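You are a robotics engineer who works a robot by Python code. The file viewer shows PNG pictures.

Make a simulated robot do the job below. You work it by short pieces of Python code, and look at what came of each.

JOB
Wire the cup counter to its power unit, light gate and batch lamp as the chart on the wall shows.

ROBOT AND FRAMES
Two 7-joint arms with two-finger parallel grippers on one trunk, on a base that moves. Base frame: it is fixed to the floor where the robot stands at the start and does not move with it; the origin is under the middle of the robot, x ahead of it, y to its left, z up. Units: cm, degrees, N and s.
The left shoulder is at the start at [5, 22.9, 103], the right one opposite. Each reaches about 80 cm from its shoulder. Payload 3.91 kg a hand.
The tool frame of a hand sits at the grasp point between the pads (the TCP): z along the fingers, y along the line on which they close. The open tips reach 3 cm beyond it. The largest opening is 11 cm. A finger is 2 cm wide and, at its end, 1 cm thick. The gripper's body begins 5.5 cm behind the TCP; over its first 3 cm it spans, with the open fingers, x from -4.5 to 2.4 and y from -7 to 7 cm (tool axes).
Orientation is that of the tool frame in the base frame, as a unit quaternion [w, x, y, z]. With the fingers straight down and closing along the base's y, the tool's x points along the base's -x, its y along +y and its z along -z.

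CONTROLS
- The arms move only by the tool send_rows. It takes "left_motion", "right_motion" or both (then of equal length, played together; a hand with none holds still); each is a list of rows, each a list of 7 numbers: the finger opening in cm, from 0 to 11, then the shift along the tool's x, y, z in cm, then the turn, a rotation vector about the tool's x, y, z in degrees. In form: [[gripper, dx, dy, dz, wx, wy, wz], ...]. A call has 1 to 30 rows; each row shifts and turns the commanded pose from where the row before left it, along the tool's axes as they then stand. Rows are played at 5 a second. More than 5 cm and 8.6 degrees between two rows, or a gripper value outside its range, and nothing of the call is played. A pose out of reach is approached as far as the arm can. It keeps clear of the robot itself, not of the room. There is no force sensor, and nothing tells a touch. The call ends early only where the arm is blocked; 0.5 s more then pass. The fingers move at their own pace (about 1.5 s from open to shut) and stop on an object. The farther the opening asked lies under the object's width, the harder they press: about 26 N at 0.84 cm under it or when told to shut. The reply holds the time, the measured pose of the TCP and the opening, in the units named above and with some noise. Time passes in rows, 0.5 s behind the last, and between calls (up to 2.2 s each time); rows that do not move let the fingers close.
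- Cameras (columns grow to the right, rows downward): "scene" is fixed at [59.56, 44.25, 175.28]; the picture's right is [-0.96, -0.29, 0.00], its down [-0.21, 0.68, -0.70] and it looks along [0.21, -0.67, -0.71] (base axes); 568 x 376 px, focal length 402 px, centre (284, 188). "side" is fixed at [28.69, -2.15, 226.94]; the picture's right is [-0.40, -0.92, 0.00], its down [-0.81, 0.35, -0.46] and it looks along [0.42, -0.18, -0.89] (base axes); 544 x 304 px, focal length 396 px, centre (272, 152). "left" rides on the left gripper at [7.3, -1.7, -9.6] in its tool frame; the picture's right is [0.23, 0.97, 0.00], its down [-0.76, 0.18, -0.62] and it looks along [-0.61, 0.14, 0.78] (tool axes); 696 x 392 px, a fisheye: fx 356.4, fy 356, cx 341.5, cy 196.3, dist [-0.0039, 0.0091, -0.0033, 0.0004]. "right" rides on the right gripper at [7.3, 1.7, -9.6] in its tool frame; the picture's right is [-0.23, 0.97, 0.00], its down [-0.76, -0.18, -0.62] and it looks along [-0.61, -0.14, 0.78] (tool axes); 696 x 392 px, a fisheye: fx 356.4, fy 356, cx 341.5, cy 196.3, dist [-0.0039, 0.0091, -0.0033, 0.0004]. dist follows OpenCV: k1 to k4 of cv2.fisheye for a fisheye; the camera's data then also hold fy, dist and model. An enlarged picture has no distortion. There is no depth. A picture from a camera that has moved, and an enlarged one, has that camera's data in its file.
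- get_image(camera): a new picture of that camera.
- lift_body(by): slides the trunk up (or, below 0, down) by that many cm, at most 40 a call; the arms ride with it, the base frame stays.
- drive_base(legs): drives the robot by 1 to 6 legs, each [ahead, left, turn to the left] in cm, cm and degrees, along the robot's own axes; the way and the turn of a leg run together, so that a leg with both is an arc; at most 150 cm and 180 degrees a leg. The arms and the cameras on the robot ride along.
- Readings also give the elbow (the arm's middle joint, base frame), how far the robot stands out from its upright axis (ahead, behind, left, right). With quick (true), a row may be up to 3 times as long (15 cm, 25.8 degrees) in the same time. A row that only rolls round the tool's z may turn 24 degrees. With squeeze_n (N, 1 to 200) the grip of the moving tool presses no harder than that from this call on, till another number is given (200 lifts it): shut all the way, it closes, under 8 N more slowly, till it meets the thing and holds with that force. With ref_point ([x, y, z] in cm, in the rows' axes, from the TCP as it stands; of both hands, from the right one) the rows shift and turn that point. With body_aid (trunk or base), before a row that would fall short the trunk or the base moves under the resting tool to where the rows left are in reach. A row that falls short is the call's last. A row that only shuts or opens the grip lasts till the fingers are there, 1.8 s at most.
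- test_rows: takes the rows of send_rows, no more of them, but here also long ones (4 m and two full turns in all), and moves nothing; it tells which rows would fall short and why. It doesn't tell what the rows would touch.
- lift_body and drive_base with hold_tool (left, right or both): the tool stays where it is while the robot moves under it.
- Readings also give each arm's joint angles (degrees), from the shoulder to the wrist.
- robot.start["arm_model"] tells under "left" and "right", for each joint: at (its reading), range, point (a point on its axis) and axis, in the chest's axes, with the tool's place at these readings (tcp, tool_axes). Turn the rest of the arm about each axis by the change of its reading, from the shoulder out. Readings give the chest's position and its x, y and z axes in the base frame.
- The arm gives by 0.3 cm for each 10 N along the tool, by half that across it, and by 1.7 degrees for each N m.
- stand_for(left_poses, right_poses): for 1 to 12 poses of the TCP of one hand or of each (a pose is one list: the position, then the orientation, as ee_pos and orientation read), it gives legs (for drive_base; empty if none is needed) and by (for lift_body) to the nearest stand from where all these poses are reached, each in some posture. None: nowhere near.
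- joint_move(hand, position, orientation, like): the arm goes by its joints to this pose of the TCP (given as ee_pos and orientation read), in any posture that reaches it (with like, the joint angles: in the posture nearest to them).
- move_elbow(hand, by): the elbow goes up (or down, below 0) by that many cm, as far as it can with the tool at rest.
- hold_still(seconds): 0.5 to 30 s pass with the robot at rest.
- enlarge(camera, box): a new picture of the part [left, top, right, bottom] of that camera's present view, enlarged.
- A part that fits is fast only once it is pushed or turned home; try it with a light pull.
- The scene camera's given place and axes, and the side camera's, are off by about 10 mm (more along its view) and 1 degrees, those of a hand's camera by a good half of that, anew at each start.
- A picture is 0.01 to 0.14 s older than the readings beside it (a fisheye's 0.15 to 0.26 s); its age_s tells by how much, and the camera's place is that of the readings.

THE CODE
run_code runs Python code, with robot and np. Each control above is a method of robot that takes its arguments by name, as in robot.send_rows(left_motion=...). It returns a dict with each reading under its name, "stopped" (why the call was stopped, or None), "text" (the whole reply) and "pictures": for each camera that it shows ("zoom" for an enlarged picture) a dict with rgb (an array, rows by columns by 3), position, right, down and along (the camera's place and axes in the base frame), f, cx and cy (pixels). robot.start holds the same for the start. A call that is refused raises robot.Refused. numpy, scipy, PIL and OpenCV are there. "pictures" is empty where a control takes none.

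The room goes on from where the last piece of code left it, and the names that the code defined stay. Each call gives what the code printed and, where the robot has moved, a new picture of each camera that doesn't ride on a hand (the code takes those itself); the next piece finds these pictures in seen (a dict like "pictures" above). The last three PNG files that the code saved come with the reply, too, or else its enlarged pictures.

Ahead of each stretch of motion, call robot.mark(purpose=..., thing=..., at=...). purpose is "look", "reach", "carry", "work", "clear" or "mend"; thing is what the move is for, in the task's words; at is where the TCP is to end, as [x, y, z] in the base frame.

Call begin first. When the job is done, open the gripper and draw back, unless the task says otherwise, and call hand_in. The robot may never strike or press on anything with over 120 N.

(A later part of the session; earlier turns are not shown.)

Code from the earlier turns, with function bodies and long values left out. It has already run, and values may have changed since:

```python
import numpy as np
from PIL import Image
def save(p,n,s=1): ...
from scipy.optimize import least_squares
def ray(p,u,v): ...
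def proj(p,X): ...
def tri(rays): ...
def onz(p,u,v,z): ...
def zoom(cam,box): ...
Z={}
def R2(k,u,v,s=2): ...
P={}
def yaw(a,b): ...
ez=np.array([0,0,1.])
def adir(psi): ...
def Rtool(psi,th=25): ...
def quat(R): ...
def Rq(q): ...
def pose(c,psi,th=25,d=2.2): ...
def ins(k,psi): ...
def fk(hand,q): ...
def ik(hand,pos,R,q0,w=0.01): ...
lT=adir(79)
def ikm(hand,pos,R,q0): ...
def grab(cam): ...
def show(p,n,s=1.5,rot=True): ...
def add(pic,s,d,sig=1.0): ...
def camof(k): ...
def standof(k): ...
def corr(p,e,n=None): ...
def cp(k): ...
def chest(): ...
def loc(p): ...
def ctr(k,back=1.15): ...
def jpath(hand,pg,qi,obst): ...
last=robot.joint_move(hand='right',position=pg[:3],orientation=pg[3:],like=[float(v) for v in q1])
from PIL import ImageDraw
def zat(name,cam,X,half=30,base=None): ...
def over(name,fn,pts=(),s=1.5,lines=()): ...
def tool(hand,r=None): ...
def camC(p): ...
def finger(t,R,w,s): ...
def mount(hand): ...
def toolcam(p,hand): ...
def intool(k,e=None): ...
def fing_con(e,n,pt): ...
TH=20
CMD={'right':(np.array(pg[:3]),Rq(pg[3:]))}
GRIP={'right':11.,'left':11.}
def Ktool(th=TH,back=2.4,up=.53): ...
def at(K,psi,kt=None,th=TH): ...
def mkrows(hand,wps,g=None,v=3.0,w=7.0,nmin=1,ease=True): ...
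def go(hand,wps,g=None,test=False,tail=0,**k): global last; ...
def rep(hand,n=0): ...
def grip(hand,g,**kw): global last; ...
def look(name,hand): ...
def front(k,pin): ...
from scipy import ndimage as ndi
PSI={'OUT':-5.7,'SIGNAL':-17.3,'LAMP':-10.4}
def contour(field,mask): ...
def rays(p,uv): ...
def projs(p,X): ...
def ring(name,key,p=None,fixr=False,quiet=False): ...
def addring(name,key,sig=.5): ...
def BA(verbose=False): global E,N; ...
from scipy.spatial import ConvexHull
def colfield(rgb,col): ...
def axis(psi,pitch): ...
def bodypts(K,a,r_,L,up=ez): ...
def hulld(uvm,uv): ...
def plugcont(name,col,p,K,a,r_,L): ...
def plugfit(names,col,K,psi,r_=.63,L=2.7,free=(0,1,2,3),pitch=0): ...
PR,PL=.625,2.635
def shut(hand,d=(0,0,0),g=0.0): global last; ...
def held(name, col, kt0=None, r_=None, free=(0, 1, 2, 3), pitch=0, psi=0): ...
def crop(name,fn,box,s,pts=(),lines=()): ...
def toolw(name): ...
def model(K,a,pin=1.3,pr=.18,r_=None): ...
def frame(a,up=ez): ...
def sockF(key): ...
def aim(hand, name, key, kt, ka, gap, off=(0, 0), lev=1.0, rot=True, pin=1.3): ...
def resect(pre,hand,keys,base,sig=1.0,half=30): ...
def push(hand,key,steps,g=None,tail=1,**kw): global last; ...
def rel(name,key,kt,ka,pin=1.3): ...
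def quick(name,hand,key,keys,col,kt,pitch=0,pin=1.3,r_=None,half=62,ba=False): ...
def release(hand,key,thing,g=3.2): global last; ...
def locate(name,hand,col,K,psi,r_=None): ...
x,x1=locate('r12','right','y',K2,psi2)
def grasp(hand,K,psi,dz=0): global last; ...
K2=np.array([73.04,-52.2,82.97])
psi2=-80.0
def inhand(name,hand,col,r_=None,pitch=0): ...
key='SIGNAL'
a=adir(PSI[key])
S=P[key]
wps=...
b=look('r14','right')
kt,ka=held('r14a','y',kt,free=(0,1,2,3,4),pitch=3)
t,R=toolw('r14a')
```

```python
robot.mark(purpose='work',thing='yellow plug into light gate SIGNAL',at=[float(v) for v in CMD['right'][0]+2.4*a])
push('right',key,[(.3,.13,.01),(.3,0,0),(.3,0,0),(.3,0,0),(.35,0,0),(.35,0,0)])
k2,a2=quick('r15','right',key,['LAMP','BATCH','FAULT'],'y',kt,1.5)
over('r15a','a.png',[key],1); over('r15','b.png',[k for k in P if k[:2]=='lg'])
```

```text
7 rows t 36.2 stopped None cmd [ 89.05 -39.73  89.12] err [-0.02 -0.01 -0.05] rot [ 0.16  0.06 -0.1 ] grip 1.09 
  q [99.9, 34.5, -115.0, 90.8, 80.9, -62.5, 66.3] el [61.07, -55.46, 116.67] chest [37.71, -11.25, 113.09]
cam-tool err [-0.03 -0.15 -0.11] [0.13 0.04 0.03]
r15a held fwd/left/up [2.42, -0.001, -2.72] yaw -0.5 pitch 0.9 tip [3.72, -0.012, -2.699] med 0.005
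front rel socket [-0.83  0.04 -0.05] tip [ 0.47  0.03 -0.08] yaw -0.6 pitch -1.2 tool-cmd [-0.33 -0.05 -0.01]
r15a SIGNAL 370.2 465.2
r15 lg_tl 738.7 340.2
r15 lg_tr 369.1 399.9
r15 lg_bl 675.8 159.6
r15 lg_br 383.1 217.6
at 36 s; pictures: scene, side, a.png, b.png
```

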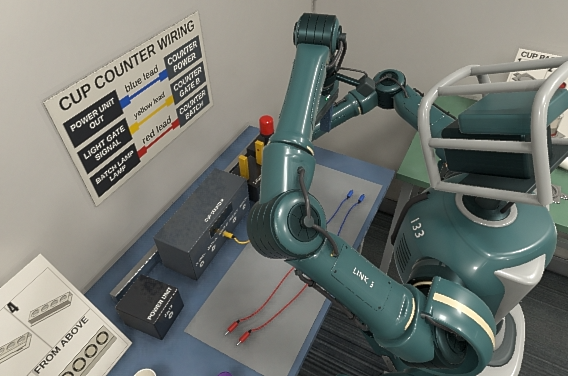

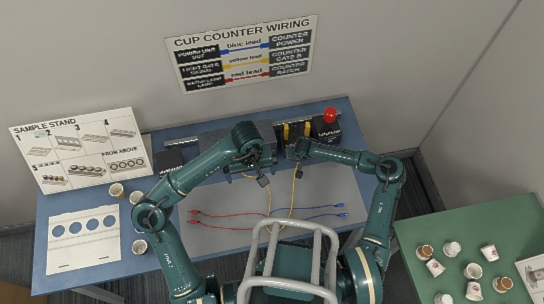

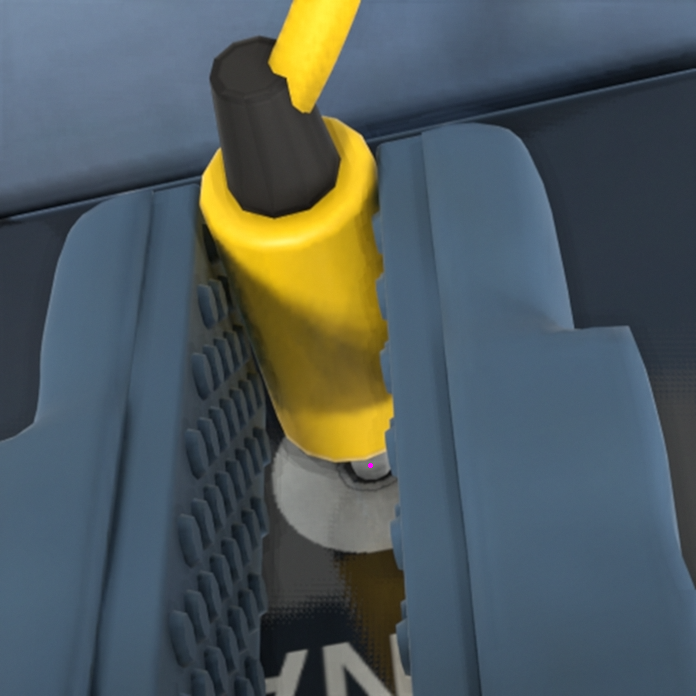

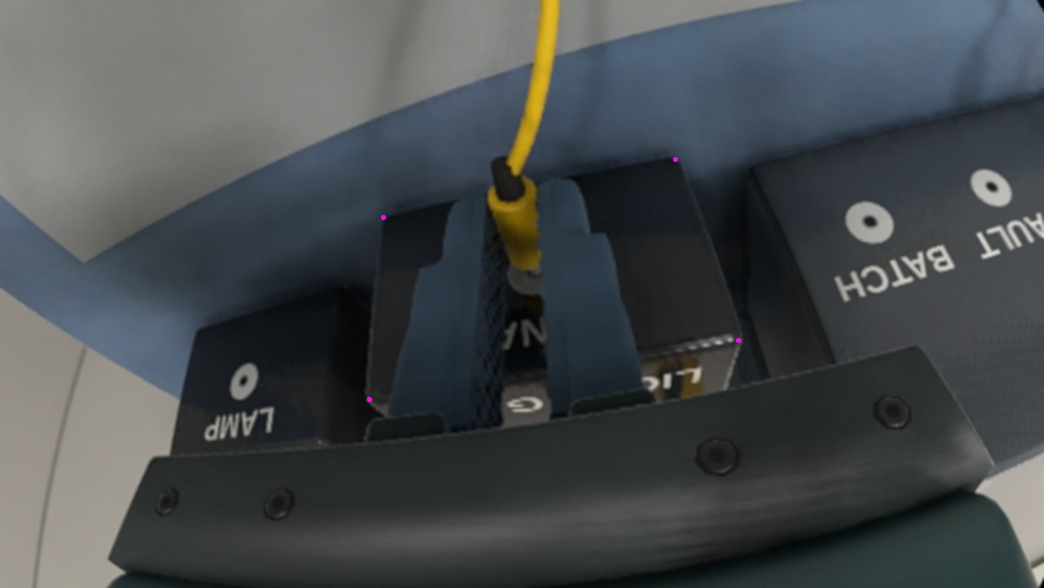

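```python
push('right',key,[(.3,0,0),(.3,0,0),(.3,0,0),(.27,0,0),(.2,0,0)])
k2,a2=quick('r16','right',key,['LAMP','BATCH','FAULT'],'y',kt,1.5)
over('r16a','a.png',[key],1); over('r16','b.png',[k for k in P if k[:2]=='lg'])
```

```text
6 rows t 37.4 stopped None cmd [ 90.36 -40.13  89.12] err [-0.78  0.17  0.08] rot [ 0.41  0.95 -0.15] grip 1.09 
  q [99.2, 33.4, -114.3, 87.5, 82.8, -63.2, 63.5] el [61.27, -54.76, 116.59] chest [37.61, -11.29, 112.98]
cam-tool err [-0.67  0.02 -0.09] [ 0.38  1.03 -0.16]
r16a held fwd/left/up [2.44, 0.019, -2.728] yaw 0.2 pitch 1.5 tip [3.74, 0.023, -2.693] med 0.005
front rel socket [ 0.25 -0.07 -0.2 ] tip [ 1.55 -0.07 -0.23] yaw 0.2 pitch -1.4 tool-cmd [-0.6  -0.17 -0.12]
r16a SIGNAL 373.6 456.1
r16 lg_tl 744.4 322.9
r16 lg_tr 354.8 385.5
r16 lg_bl 677.2 141.5
r16 lg_br 375.3 201.5
at 38 s; pictures: scene, side, a.png, b.png
```

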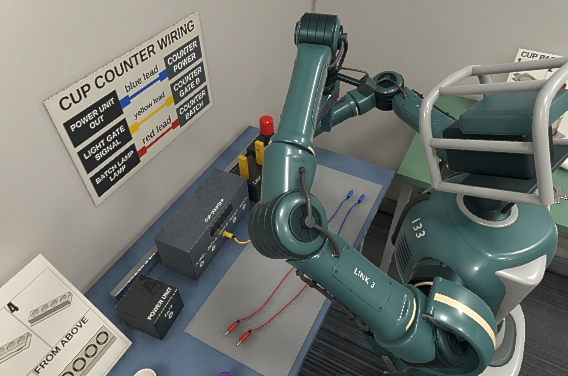

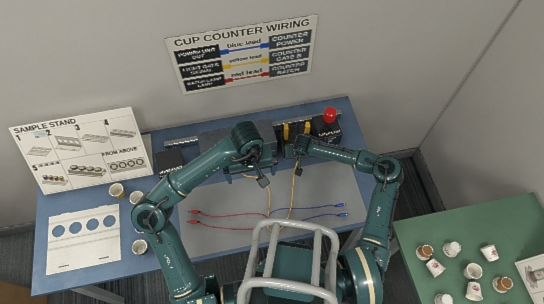

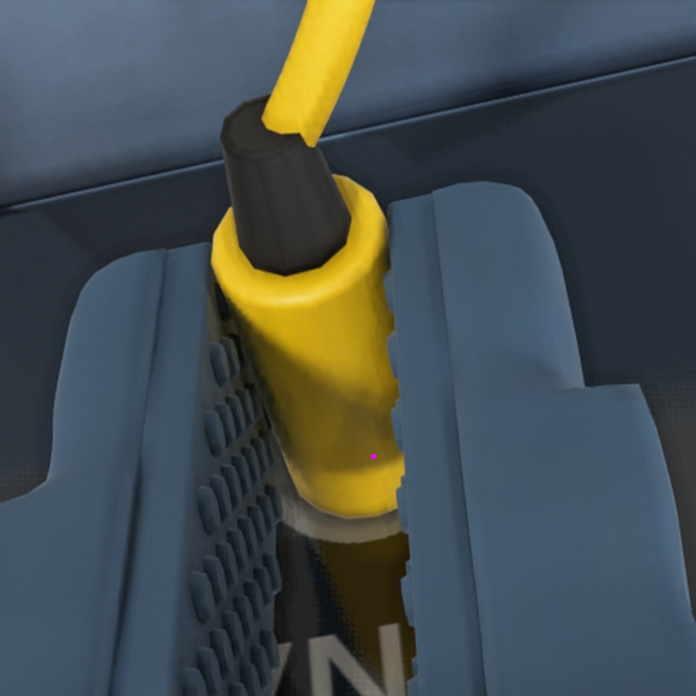

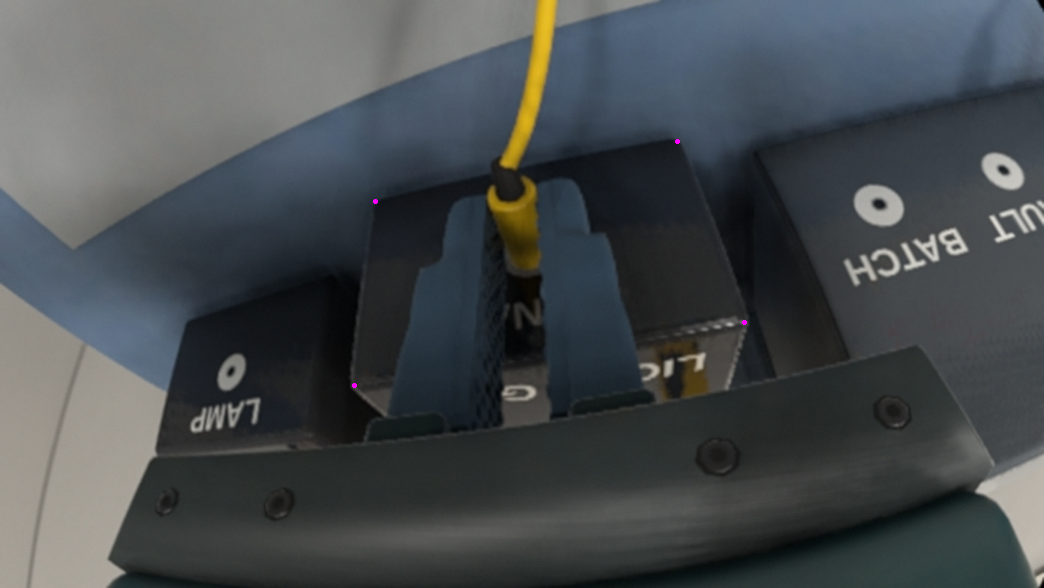

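```python
robot.mark(purpose='work',thing='yellow plug in SIGNAL, light pull to check',at=[float(v) for v in CMD['right'][0]-.87*a])
push('right',key,[(-.45,0,0),(-.3,0,0),(-.14,0,0)])
k2,a2=quick('r17','right',key,['LAMP','BATCH','FAULT'],'y',kt,1.5)
over('r17a','a.png',[key],1)
zat('sc12','scene',P['r1_back'],32); over('sc12','b.png',['r1_tip','r2_tip'],1.5)
zat('sd12','side',P['r1_back'],26); zat('l12','left',P['r1_back'],35)
KR1,psiR1=front('r1',1.3); xr1=plugfit(['sc12','sd12','l0b'],'r',KR1,psiR1,PR,PL,free=(0,1,2,3))
KR2,psiR2=front('r2',1.3); xr2=plugfit(['sc12','sd12','l0b'],'r',KR2,psiR2,PR,PL,free=(0,1,2,3))
Z['sd13']=zoom('side',[170,140,370,260]); save(Z['sd13'],'c.png',2)
```

```text
4 rows t 38.4 stopped None cmd [ 89.51 -39.87  89.12] err [ 0.16 -0.08 -0.11] rot [ 0.04 -0.17  0.05] grip 1.09 
  q [100.2, 33.8, -115.7, 89.1, 81.8, -61.6, 65.2] el [61.05, -55.12, 116.63] chest [37.63, -11.27, 112.85]
cam-tool err [ 0.14 -0.16 -0.09] [ 0.05 -0.13 -0.07]
r17a held fwd/left/up [2.421, 0.026, -2.696] yaw 0.3 pitch 2.4 tip [3.72, 0.034, -2.642] med 0.005
front rel socket [ 0.21  0.08 -0.09] tip [ 1.51  0.08 -0.07] yaw 0.3 pitch 0.5 tool-cmd [ 0.22 -0.04 -0.08]
r17a SIGNAL 367.1 453.2
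sc12 r1_tip 318.7 389.1
sc12 r2_tip 421.0 480.8
['sc12', 'sd12', 'l0b'] [86.32, 5.961, 83.019, 65.813, 0.0, 0.625, 2.635] med 0.008
['sc12', 'sd12', 'l0b'] [82.753, 7.538, 82.996, 65.949, 0.0, 0.625, 2.635] med 0.008
at 38 s; pictures: scene, side, a.png, b.png, c.png
```

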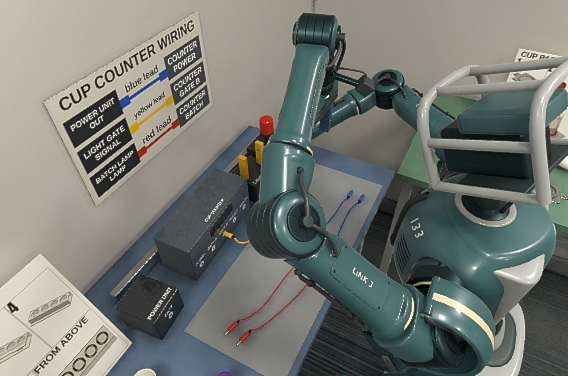

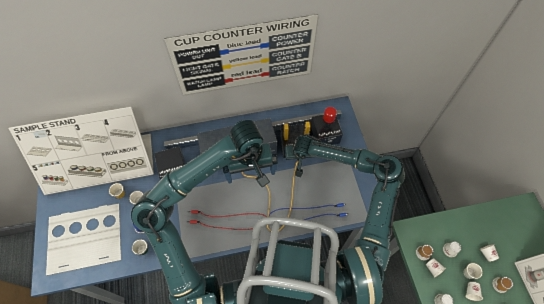

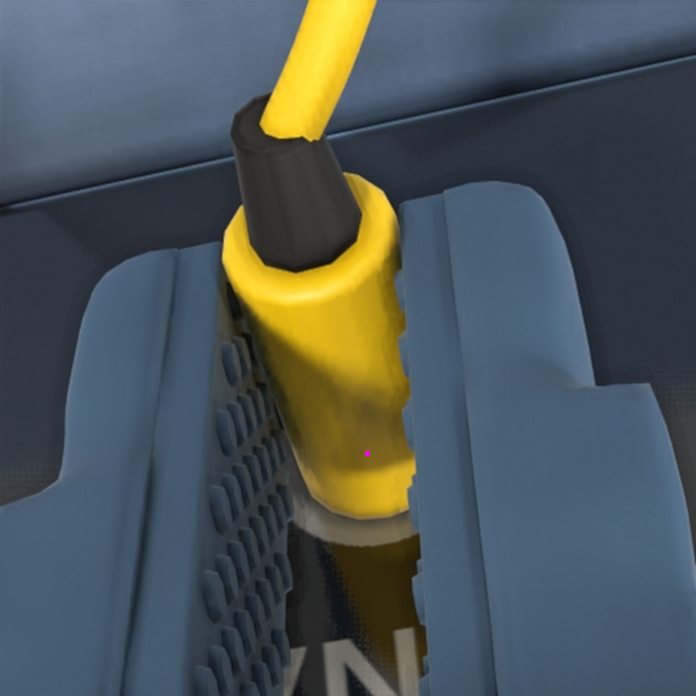

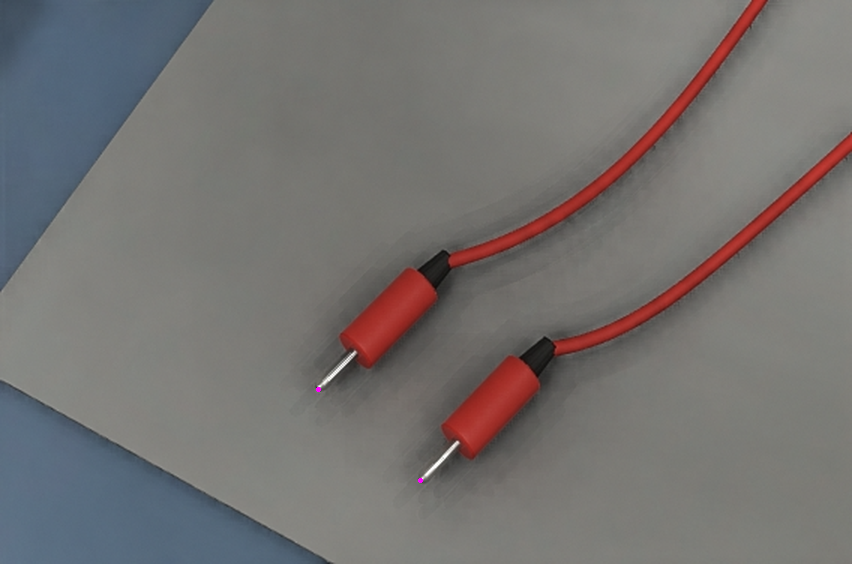

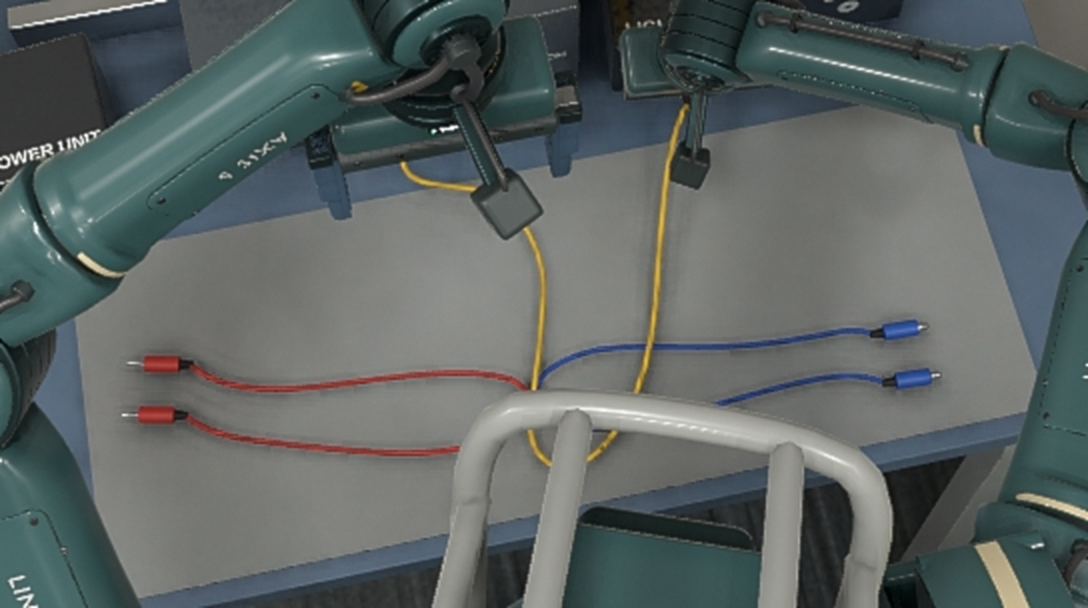

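```python
KR=xr1[:3].copy(); KR[2]=82.97; psiR=65.9
release('right',key,'yellow plug in SIGNAL')
b=look('r18','right'); zat('r18a','right',S-1.5*a,62,b); over('r18a','a.png',[key],1)
wps=[at([87,-35.5,92],-8),at([86,-14,92],30),at(KR+3.0*ez-0.6*adir(psiR),psiR)]
go('right',wps,test=True,v=3.6)
```

```text
4 rows t 40.1 stopped None cmd [ 88.63 -39.59  91.97] err [ 0.1  -0.03 -0.05] rot [ 0.04 -0.17  0.05] grip 3.21 
  q [103.3, 35.5, -114.1, 92.5, 83.3, -65.0, 65.6] el [59.97, -55.94, 118.08] chest [37.79, -11.34, 112.95]
cam-tool err [ 0.17 -0.24 -0.03] [-0.01 -0.21 -0.05]
r18a SIGNAL 378.4 481.7
15 every row is in reach
at 40 s; pictures: scene, side, a.png
```

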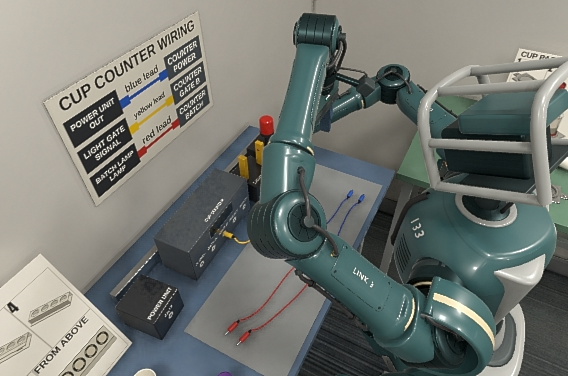

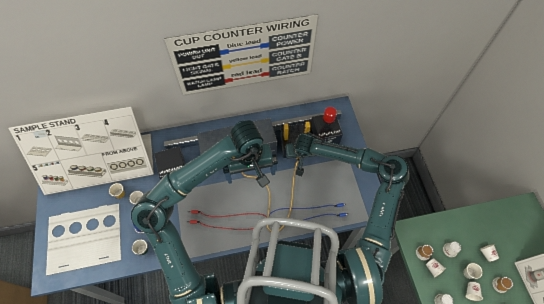

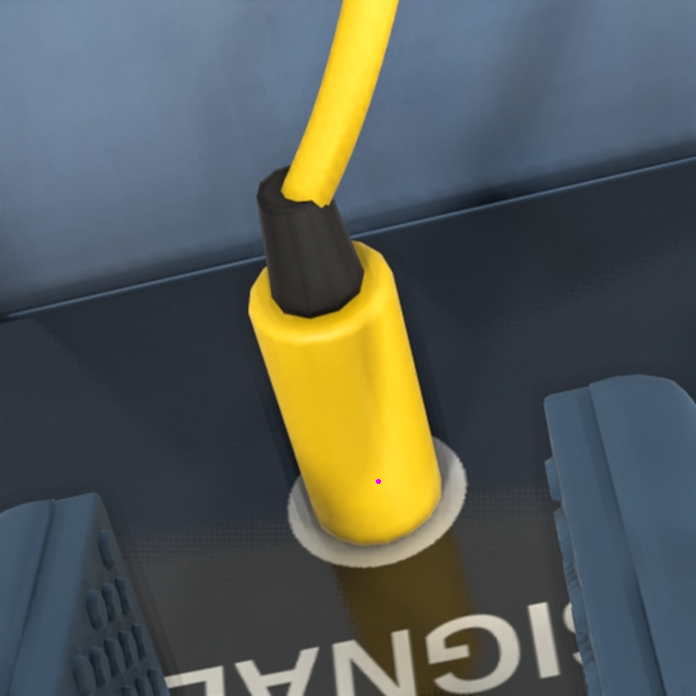

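```python
robot.mark(purpose='reach',thing='red lead, first plug',at=[float(v) for v in at(KR,psiR)[0]])
go('right',wps,tail=1,v=3.6)
x,x1=locate('r19','right','r',KR,psiR); over('r19a','b.png',[],1,lines=model(x[:3],adir(x[3]))); over('r19','c.png',['OUT','mat_bl','r2_tip'])
zat('r19OUT','right',P['OUT'],32); ring('r19OUT','OUT'); zat('r19m','right',P['mat_bl'],30); over('r19m','a.png',['mat_bl'],1)
```

```text
16 rows t 43.6 stopped None cmd [85.06  3.14 88.6 ] err [ 0.03  0.04 -0.09] rot [-0.06  0.1  -0.31] grip 3.21 
  q [88.0, -18.1, -101.7, 59.3, 93.9, -59.6, 0.1] el [68.68, -29.31, 111.68] chest [37.57, -11.32, 113.18]
cam-tool err [-0.01  0.01  0.01] [ 0.03  0.03 -0.21]
['r19a'] [86.364, 6.411, 82.673, 66.691, 0.0, 0.625, 2.635] med 0.003
['r19a'] [86.189, 6.125, 82.97, 66.512, 0.0, 0.625, 2.635] med 0.01
r19 OUT 310.0 405.8
r19 mat_bl 378.0 319.0
r19 r2_tip 642.7 199.5
r19OUT OUT left 0.579 up -0.078 r 0.856 inl 0.69
r19m mat_bl 355.2 342.3
at 44 s; pictures: scene, side, b.png, c.png, a.png
```

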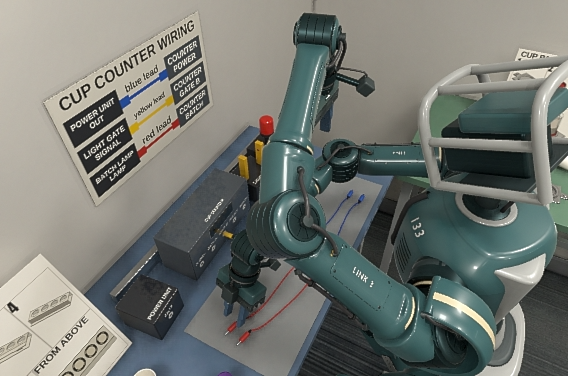

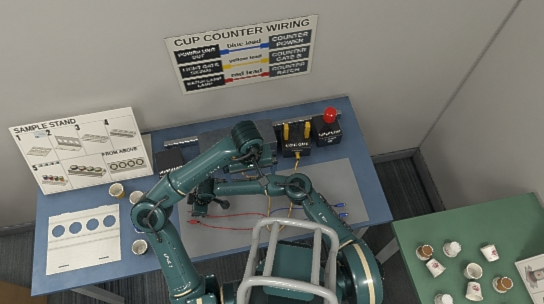

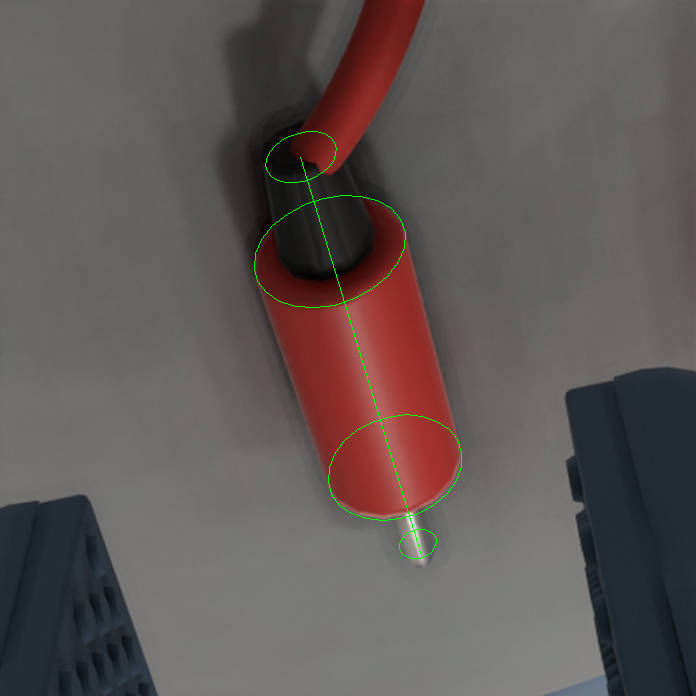

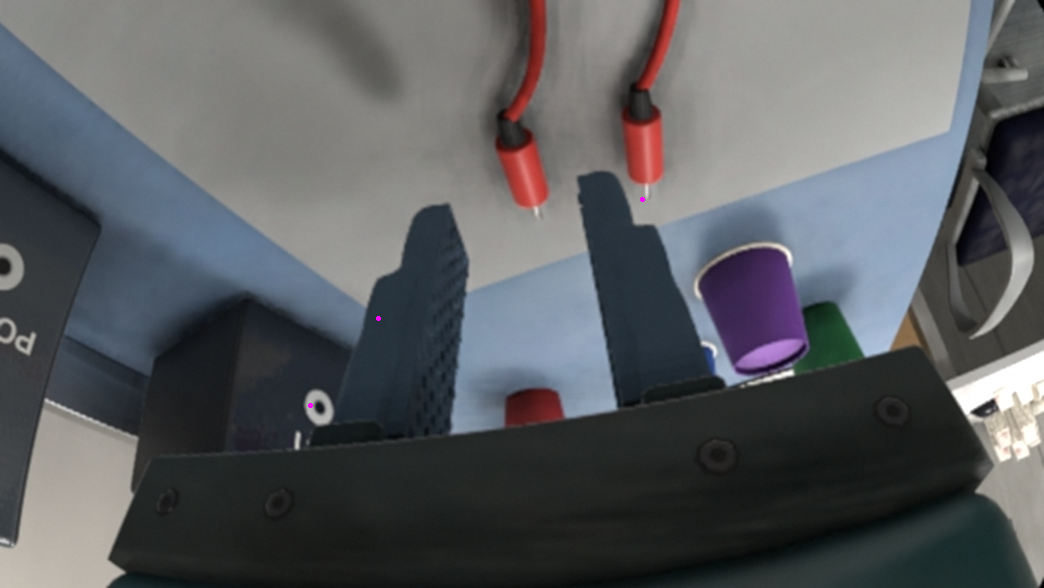

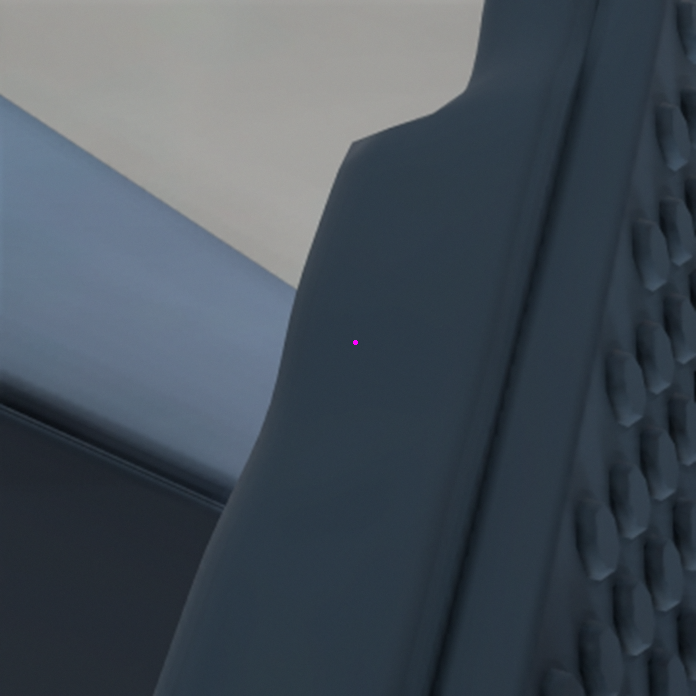

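```python
x,x1=locate('r20','right','r',KR,psiR); print(Z['r20']['position'],Z['r19']['position'],Z['r20']['age_s'])
zat('r20OUT','right',P['OUT'],32); ring('r20OUT','OUT')
zat('sc14','scene',KR+2*ez,32); t,R=CMD['right']; over('sc14','a.png',['r1_tip'],2,lines=[finger(t,R,3.55,1),finger(t,R,3.55,-1)])
```

```text
cam-tool err [-0.01  0.01  0.01] [ 0.03  0.03 -0.21]
['r20a'] [86.363, 6.409, 82.675, 66.688, 0.0, 0.625, 2.635] med 0.003
['r20a'] [86.189, 6.125, 82.97, 66.507, 0.0, 0.625, 2.635] med 0.009
[79.38 -5.42 95.14] [79.38 -5.42 95.14] 0.236
r20OUT OUT left 0.574 up -0.079 r 0.852 inl 0.71
sc14 r1_tip 530.8 471.8
at 44 s; pictures: a.png
```

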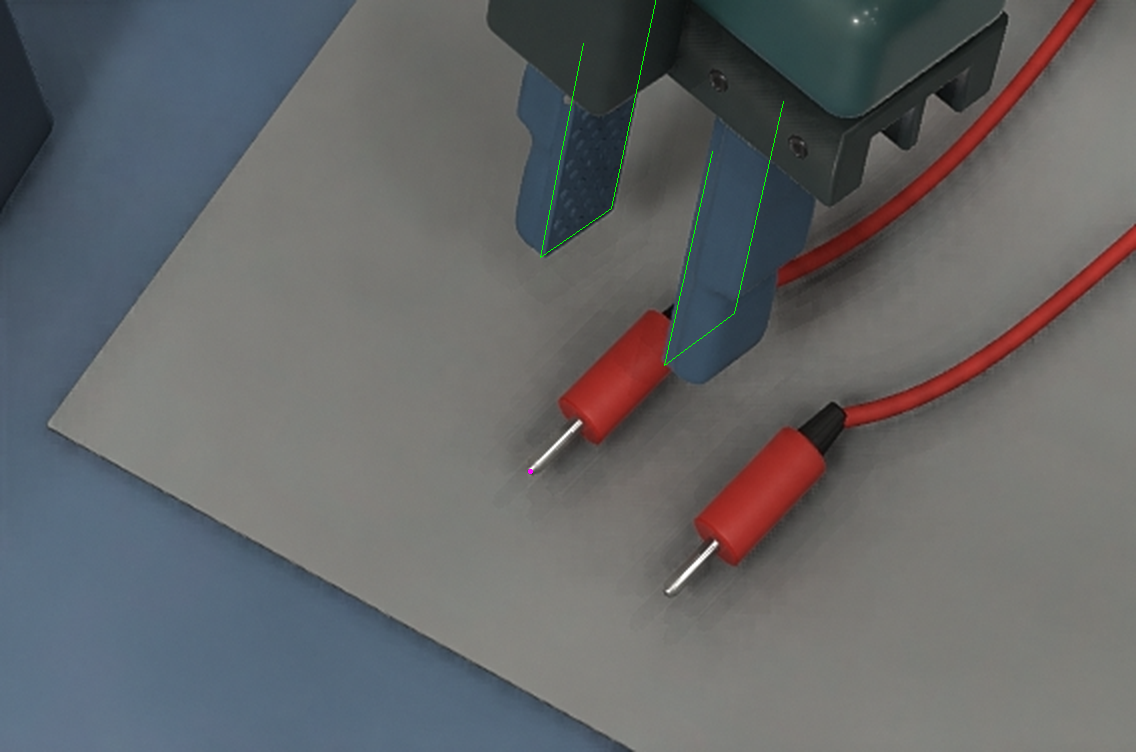

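```python
KR=np.array([86.28,5.96,82.97]); psiR=66.2
grasp('right',KR,psiR)
kt,ka=inhand('r21','right','r'); over('r21a','a.png',[],1)
zat('sc15','scene',KR+1*ez,32); t,R=CMD['right']; over('sc15','b.png',['r1_tip'],2,lines=model(t+R@kt,R@ka))
```

```text
7 rows t 45.6 stopped None cmd [85.28  3.69 85.6 ] err [ 0.08 -0.07 -0.09] rot [-0.03 -0.05 -0.27] grip 1.09 
  q [84.0, -19.9, -103.1, 55.3, 92.3, -57.8, -2.1] el [68.54, -28.16, 109.65] chest [37.57, -11.32, 113.18]
cam-tool err [ 0.02 -0.05 -0.07] [ 0.09 -0.04 -0.33]
r21a held fwd/left/up [2.636, -0.022, -2.824] yaw -0.1 pitch 2.7 tip [3.935, -0.024, -2.763] med 0.004
sc15 r1_tip 519.0 448.2
at 46 s; pictures: scene, side, a.png, b.png
```

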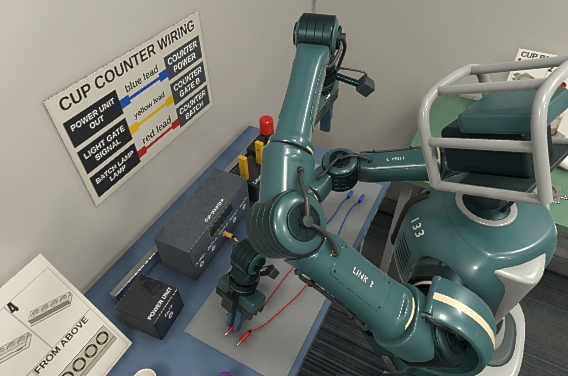

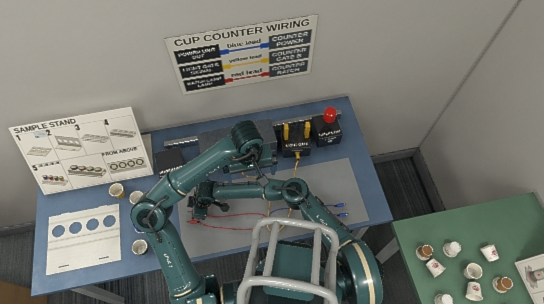

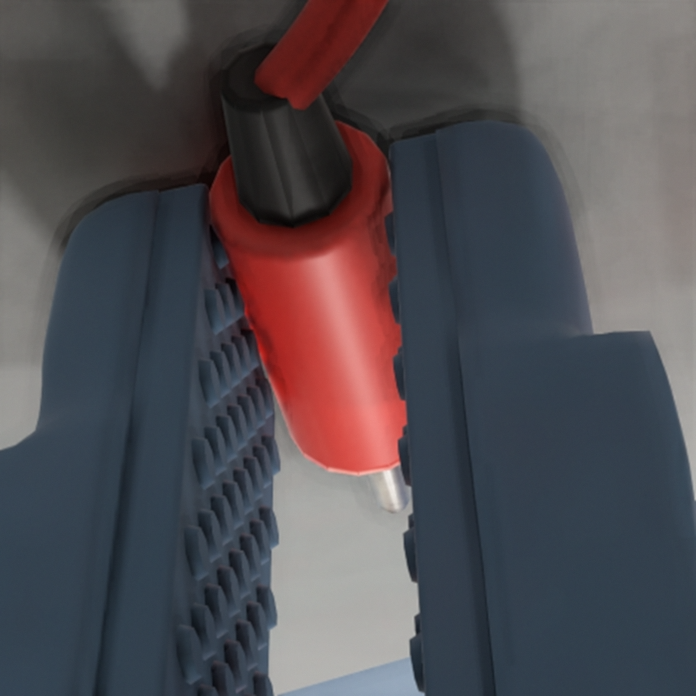

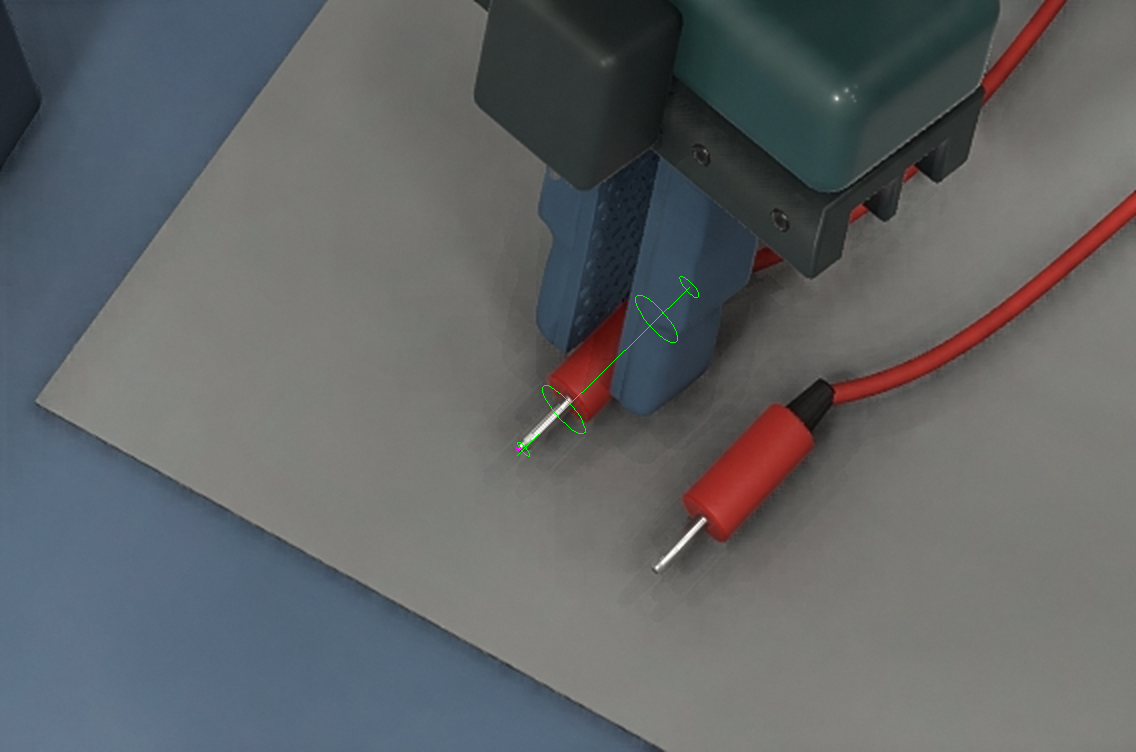

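```python
def polypts(K,a,r_,L,roll,bev=.05,n=12):
    F=frame(a); tt=np.radians(roll)+np.arange(n)*2*np.pi/n; c=np.outer(np.cos(tt),F[:,1])+np.outer(np.sin(tt),F[:,2])
    return np.vstack([K+c*(r_-bev),K-.3*bev*a+c*(r_-.3*bev),K-bev*a+c*r_,K-(L-bev)*a+c*r_,K-(L-.3*bev)*a+c*(r_-.3*bev),K-L*a+c*(r_-bev)])
def edgecont(name,col,p,K,a,r_,L):
    # colour contour, moved out to where the background begins
    uv=plugcont(name,col,p,K,a,r_,L); eq=ConvexHull(uv).equations; nrm=eq[(uv@eq[:,:2].T+eq[:,2]).argmax(1),:2]
    im=Z[name]['rgb'].astype(float); s=np.arange(-3,7.01,.25); out=[]
    for q,n_ in zip(uv,nrm):
        xy=q-.5+np.outer(s,n_); pr=np.stack([ndi.map_coordinates(im[...,c],xy[:,::-1].T,order=1,mode='nearest') for c in range(3)],1)
        bg=pr[-6:].mean(0); d=np.linalg.norm(pr-bg,axis=1); m=d[4:24].max()
        if m<25 or np.linalg.norm(pr[-1]-pr[-8])>.25*m: continue
        i=np.where(d>m/2)[0].max()
        if i>=len(s)-1: continue
        out.append(q+n_*(s[i]+.25*(d[i]-m/2)/(d[i]-d[i+1])))
    return np.array(out)
def pfit(name,col,p,x0,free,prior=None):
    # x: K(3), yaw, pitch, r, L, roll, bevel
    x0=np.array(x0,float); free=list(free); uv=edgecont(name,col,p,x0[:3],axis(x0[3],x0[4]),x0[5],x0[6]); sc_=((x0[:3]-p['position'])@p['along'])/p['f']/.005; best=None
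    for roll in (0,7.5,15,22.5):
        xs=x0.copy(); xs[7]=roll
        def f(y):
            x=xs.copy(); x[free]=y; return hulld(projs(p,polypts(x[:3],axis(x[3],x[4]),x[5],x[6],x[7],x[8])),uv)*sc_
        y=xs[free]
        for loss,fs in(('soft_l1',2),('cauchy',2),('cauchy',1)): s=least_squares(f,y,loss=loss,f_scale=fs); y=s.x
        if best is None or s.cost<best[0]: x=xs.copy(); x[free]=y; best=(s.cost,x,np.median(np.abs(s.fun))*.005)
    print(name,np.round(best[1],3).tolist(),'med %.4f n %d'%(best[2],len(uv))); return best[1]
def lev(name):
    R0=Rtool(0,TH); q=intool(name); p=dict(q)
    for k in('position','right','down','along'): p[k]=R0@q[k]
    return p
for nm in('r2a','r3a'): pfit(nm,'y',cp(nm),[77,-51.4,83.0,-79,0,.635,2.635,0,.05],(0,1,3,5,6,7,8))
for nm,ky in(('r11a','GATEB'),('r18a','SIGNAL')): pfit(nm,'y',cp(nm),[*P[ky],PSI[ky],0,.635,2.635,0,.05],(0,1,3,5,6,7,8))
for nm,col in (('r3a','y'),('r4a','y'),('r5a','y'),('r6a','y'),('r10a','y'),('r13a','y'),('r14a','y'),('r17a','y'),('r21a','r')):
    pfit(nm,col,lev(nm),[2.45,0,-2.65,0,2,.64,2.65,0,.05],(0,1,2,3,4,7))
```

```text
r2a [76.96, -51.327, 83.0, -79.167, 0.0, 0.625, 2.531, 7.347, -0.003] med 0.0008 n 664
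r3a [77.018, -51.352, 83.0, -79.148, 0.0, 0.627, 2.536, 6.643, 0.004] med 0.0012 n 708
r11a [97.451, -18.939, 86.342, -9.056, 0.0, 0.626, 2.647, 15.16, 0.067] med 0.0011 n 610
r18a [91.901, -40.761, 86.347, -17.654, 0.0, -0.037, 2.613, 28.584, -0.676] med 0.0012 n 564
r3a [2.653, -0.005, -2.852, 0.212, 0.126, 0.64, 2.65, 6.934, 0.05] med 0.0014 n 708
r4a [2.632, -0.001, -2.888, -0.009, 0.476, 0.64, 2.65, -6.219, 0.05] med 0.0073 n 454
r5a [2.847, -0.036, -2.892, -0.043, 6.821, 0.64, 2.65, 23.886, 0.05] med 0.0058 n 349
r6a [2.626, -0.006, -2.767, -0.456, 3.581, 0.64, 2.65, 8.88, 0.05] med 0.0045 n 360
r10a [2.815, -0.03, -2.866, -0.058, 6.854, 0.64, 2.65, 23.697, 0.05] med 0.0047 n 374
r13a [2.658, -0.037, -2.882, -0.411, 2.435, 0.64, 2.65, -8.638, 0.05] med 0.0073 n 413
r14a [2.723, -0.041, -2.91, -0.329, 3.56, 0.64, 2.65, 21.201, 0.05] med 0.0065 n 377
r17a [2.714, -0.026, -2.895, 0.19, 4.264, 0.64, 2.65, 15.982, 0.05] med 0.0065 n 383
r21a [2.728, -0.039, -2.897, -0.328, 2.095, 0.64, 2.65, 13.79, 0.05] med 0.0092 n 320
at 46 s; pictures: none, as the robot has not moved
```

```python
def pdraw(name,col,p,x,fn):
    uv=edgecont(name,col,p,x[:3],axis(x[3],x[4]),x[5],x[6]); s=3; m=projs(p,polypts(x[:3],axis(x[3],x[4]),x[5],x[6],x[7],x[8])); lo=np.floor(m.min(0)-25).astype(int); hi=np.ceil(m.max(0)+25).astype(int)
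    im=Image.fromarray(Z[name]['rgb']).crop((*lo,*hi)); im=im.resize((im.width*s,im.height*s),Image.BICUBIC); d=ImageDraw.Draw(im)
    h=m[ConvexHull(m).vertices]; d.line([tuple((q-lo)*s) for q in list(h)+[h[0]]],fill=(0,255,0))
    for q in uv: d.point(tuple((q-lo)*s),fill=(255,0,255))
    im.save(fn)
for nm,col,fn in (('r3a','y',None),('r4a','y',None),('r6a','y','a.png'),('r14a','y','b.png'),('r21a','r','c.png')):
    x=pfit(nm,col,lev(nm),[2.45,0,-2.65,0,2,.625,2.6,0,.055],(0,1,2,3,4,7))
    if fn: pdraw(nm,col,lev(nm),x,fn)
```

```text
r3a [2.363, 0.032, -2.636, 0.2, 0.046, 0.625, 2.6, 6.961, 0.055] med 0.0013 n 708
r4a [2.347, 0.035, -2.672, -0.024, 0.432, 0.625, 2.6, -6.393, 0.055] med 0.0073 n 454
r6a [2.338, 0.029, -2.554, -0.482, 3.47, 0.625, 2.6, 8.706, 0.055] med 0.0046 n 360
r14a [2.432, -0.005, -2.692, -0.347, 3.466, 0.625, 2.6, 21.249, 0.055] med 0.0064 n 377
r21a [2.425, -0.0, -2.673, -0.356, 1.853, 0.625, 2.6, 13.386, 0.055] med 0.0096 n 320
at 46 s; pictures: a.png, b.png, c.png
```

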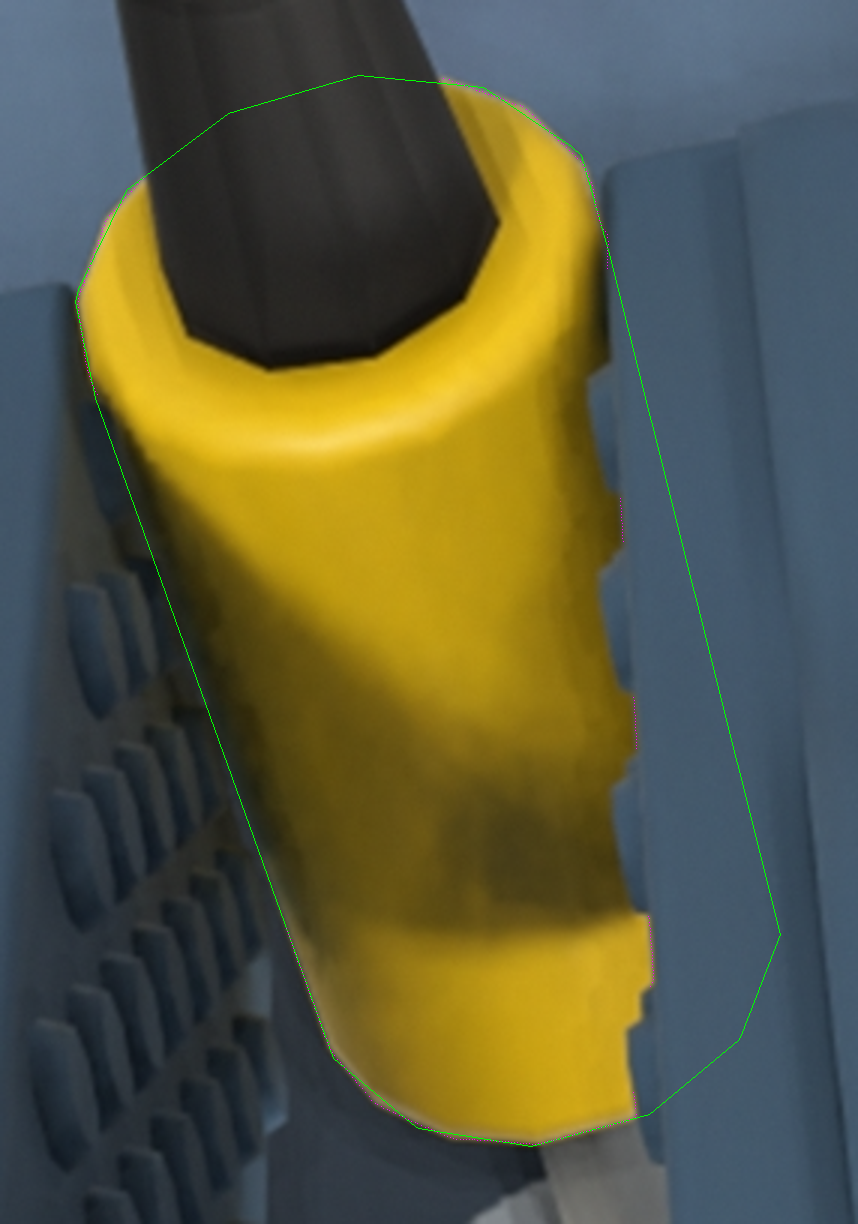

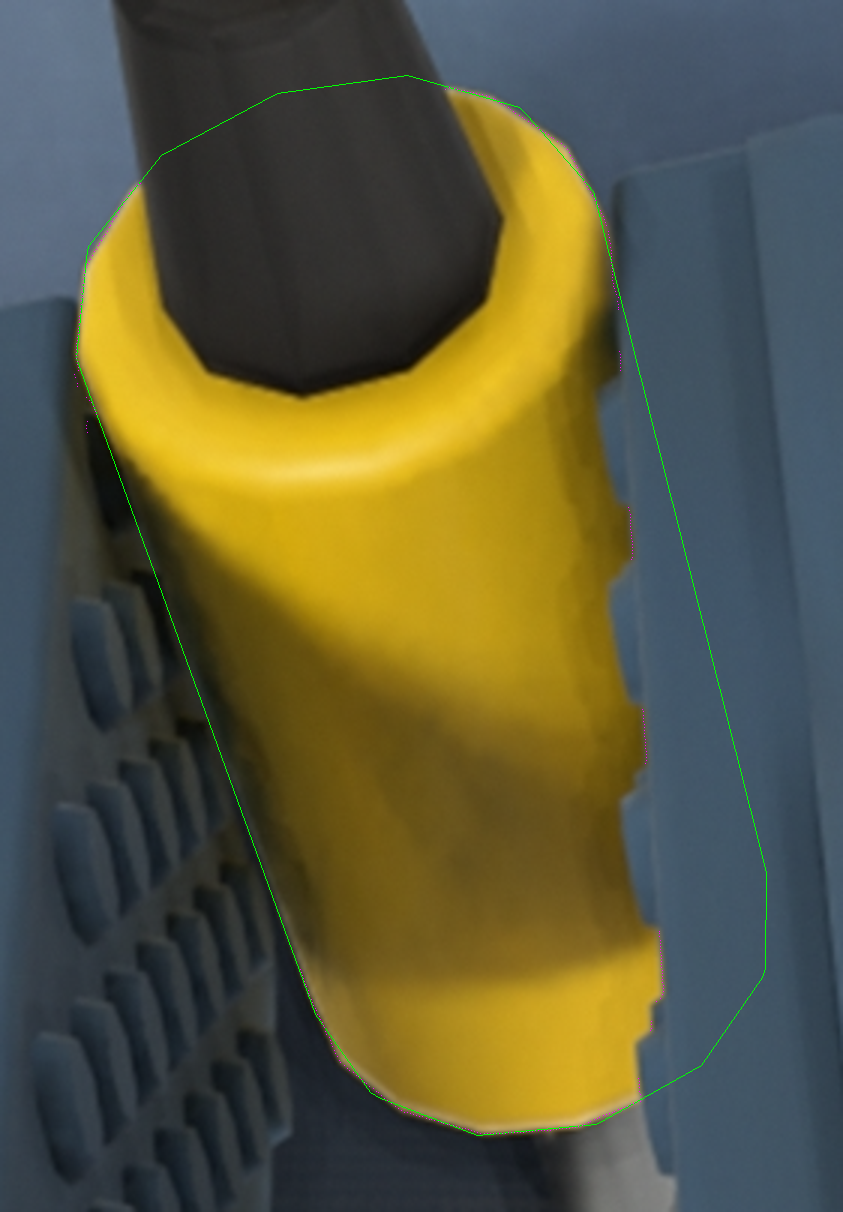

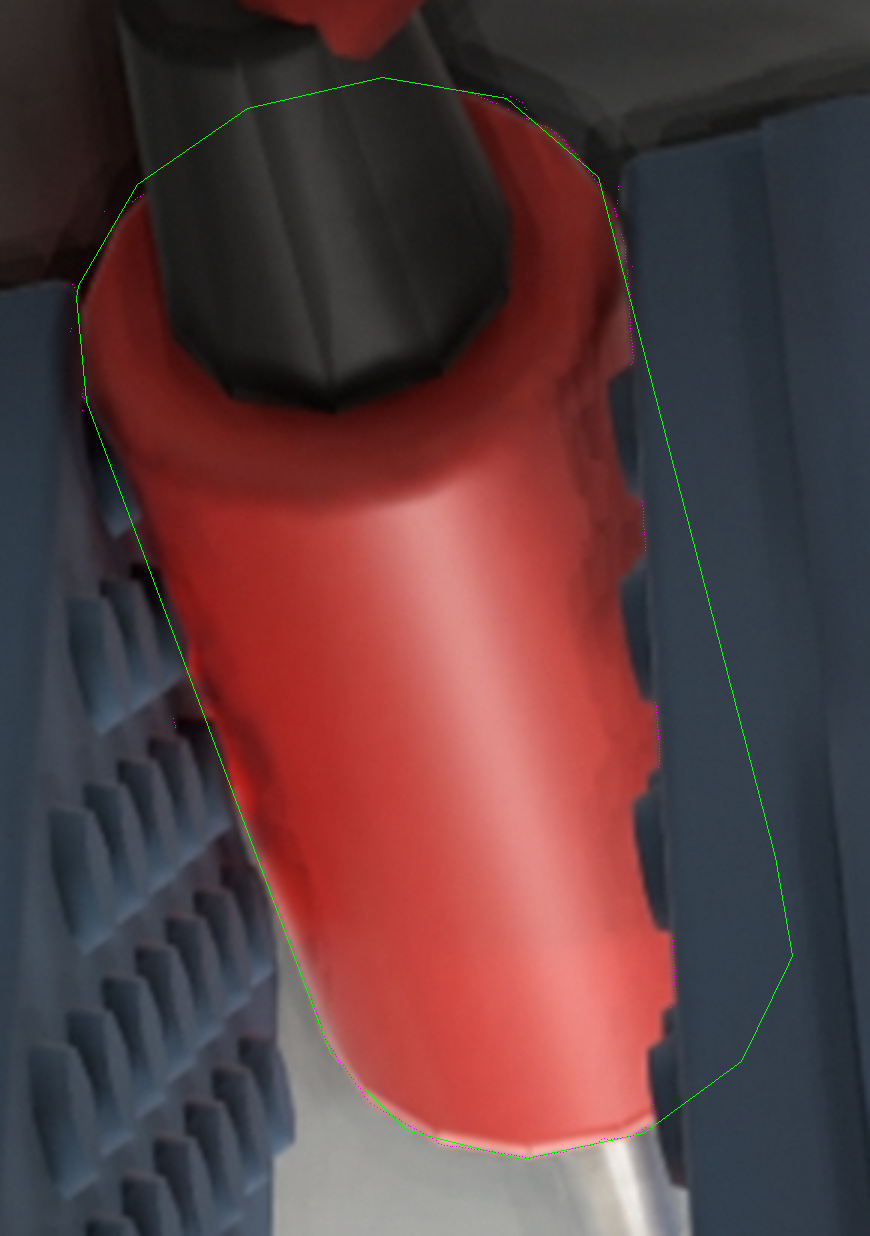

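```python
def held2(name,col,up=-2.62,r_=.615,L=2.6,fwd=2.4,pitch=2,pin=1.3):
    p=lev(name); R0=Rtool(0,TH); uv=edgecont(name,col,p,np.array([fwd,0,up]),axis(0,pitch),r_,L); sc_=15/p['f']/.008
    def K_(y): return np.array([y[0],y[1],up+.008*y[3]])
    def f(y): return np.r_[hulld(projs(p,polypts(K_(y),axis(y[2],y[3]),y[4],L,0,.055,48)),uv)*sc_,(y[4]-r_)/.002]
    y=np.array([fwd,0,0,pitch,r_])
    for loss,fs in(('soft_l1',2),('cauchy',2),('cauchy',1.2)): s=least_squares(f,y,loss=loss,f_scale=fs); y=s.x
    a_=axis(y[2],y[3]); print(name,'held2',np.round(K_(y),3).tolist(),'yaw %.1f pitch %.1f r %.3f'%tuple(y[2:]),'tip',np.round(K_(y)+pin*a_,3).tolist()); return R0.T@K_(y),R0.T@a_
for nm,col in (('r3a','y'),('r4a','y'),('r6a','y'),('r13a','y'),('r14a','y'),('r21a','r')): held2(nm,col)
for nm,ky in (('r6a','GATEB'),('r10a','GATEB'),('r14a','SIGNAL'),('r15a','SIGNAL'),('r17a','SIGNAL')): k_,a_=held2(nm,'y'); rel(nm,ky,k_,a_)
```

```text
r3a held2 [2.342, 0.032, -2.62] yaw 0.2 pitch -0.0 r 0.612 tip [3.642, 0.036, -2.621]
r4a held2 [2.263, 0.047, -2.627] yaw -0.1 pitch -0.9 r 0.614 tip [3.563, 0.044, -2.647]
r6a held2 [2.391, 0.015, -2.586] yaw -0.6 pitch 4.3 r 0.612 tip [3.687, 0.002, -2.489]
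r13a held2 [2.268, 0.007, -2.616] yaw -0.7 pitch 0.5 r 0.616 tip [3.568, -0.009, -2.604]
r14a held2 [2.285, 0.005, -2.61] yaw -0.8 pitch 1.2 r 0.613 tip [3.584, -0.014, -2.582]
r21a held2 [2.509, -0.155, -2.534] yaw -8.3 pitch 10.8 r 0.437 tip [3.773, -0.339, -2.29]
r6a held2 [2.391, 0.015, -2.586] yaw -0.6 pitch 4.3 r 0.612 tip [3.687, 0.002, -2.489]
front rel socket [-1.92  0.07  0.06] tip [-0.63  0.06  0.03] yaw -0.6 pitch -1.2 tool-cmd [ 11.47 -20.42   3.6 ]
r10a held2 [2.395, 0.015, -2.583] yaw -0.5 pitch 4.6 r 0.613 tip [3.691, 0.002, -2.48]
front rel socket [ 0.05  0.1  -0.03] tip [ 1.35  0.09 -0.04] yaw -0.5 pitch -0.8 tool-cmd [ 13.43 -20.4    3.51]
r14a held2 [2.285, 0.005, -2.61] yaw -0.8 pitch 1.2 r 0.613 tip [3.584, -0.014, -2.582]
front rel socket [-2.38 -0.1   0.05] tip [-1.08 -0.12  0.04] yaw -0.9 pitch -0.5 tool-cmd [ 14.75 -40.51   3.47]
r15a held2 [2.275, 0.009, -2.613] yaw -0.8 pitch 0.8 r 0.614 tip [3.574, -0.009, -2.595]
front rel socket [-0.97  0.05  0.06] tip [0.33 0.03 0.03] yaw -0.9 pitch -1.3 tool-cmd [ 16.18 -40.37   3.5 ]
r17a held2 [2.286, 0.018, -2.604] yaw -0.3 pitch 2.0 r 0.614 tip [3.586, 0.01, -2.557]
front rel socket [0.08 0.07 0.01] tip [1.38 0.06 0.01] yaw -0.4 pitch 0.2 tool-cmd [ 17.21 -40.36   3.43]
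at 46 s; pictures: none, as the robot has not moved
```

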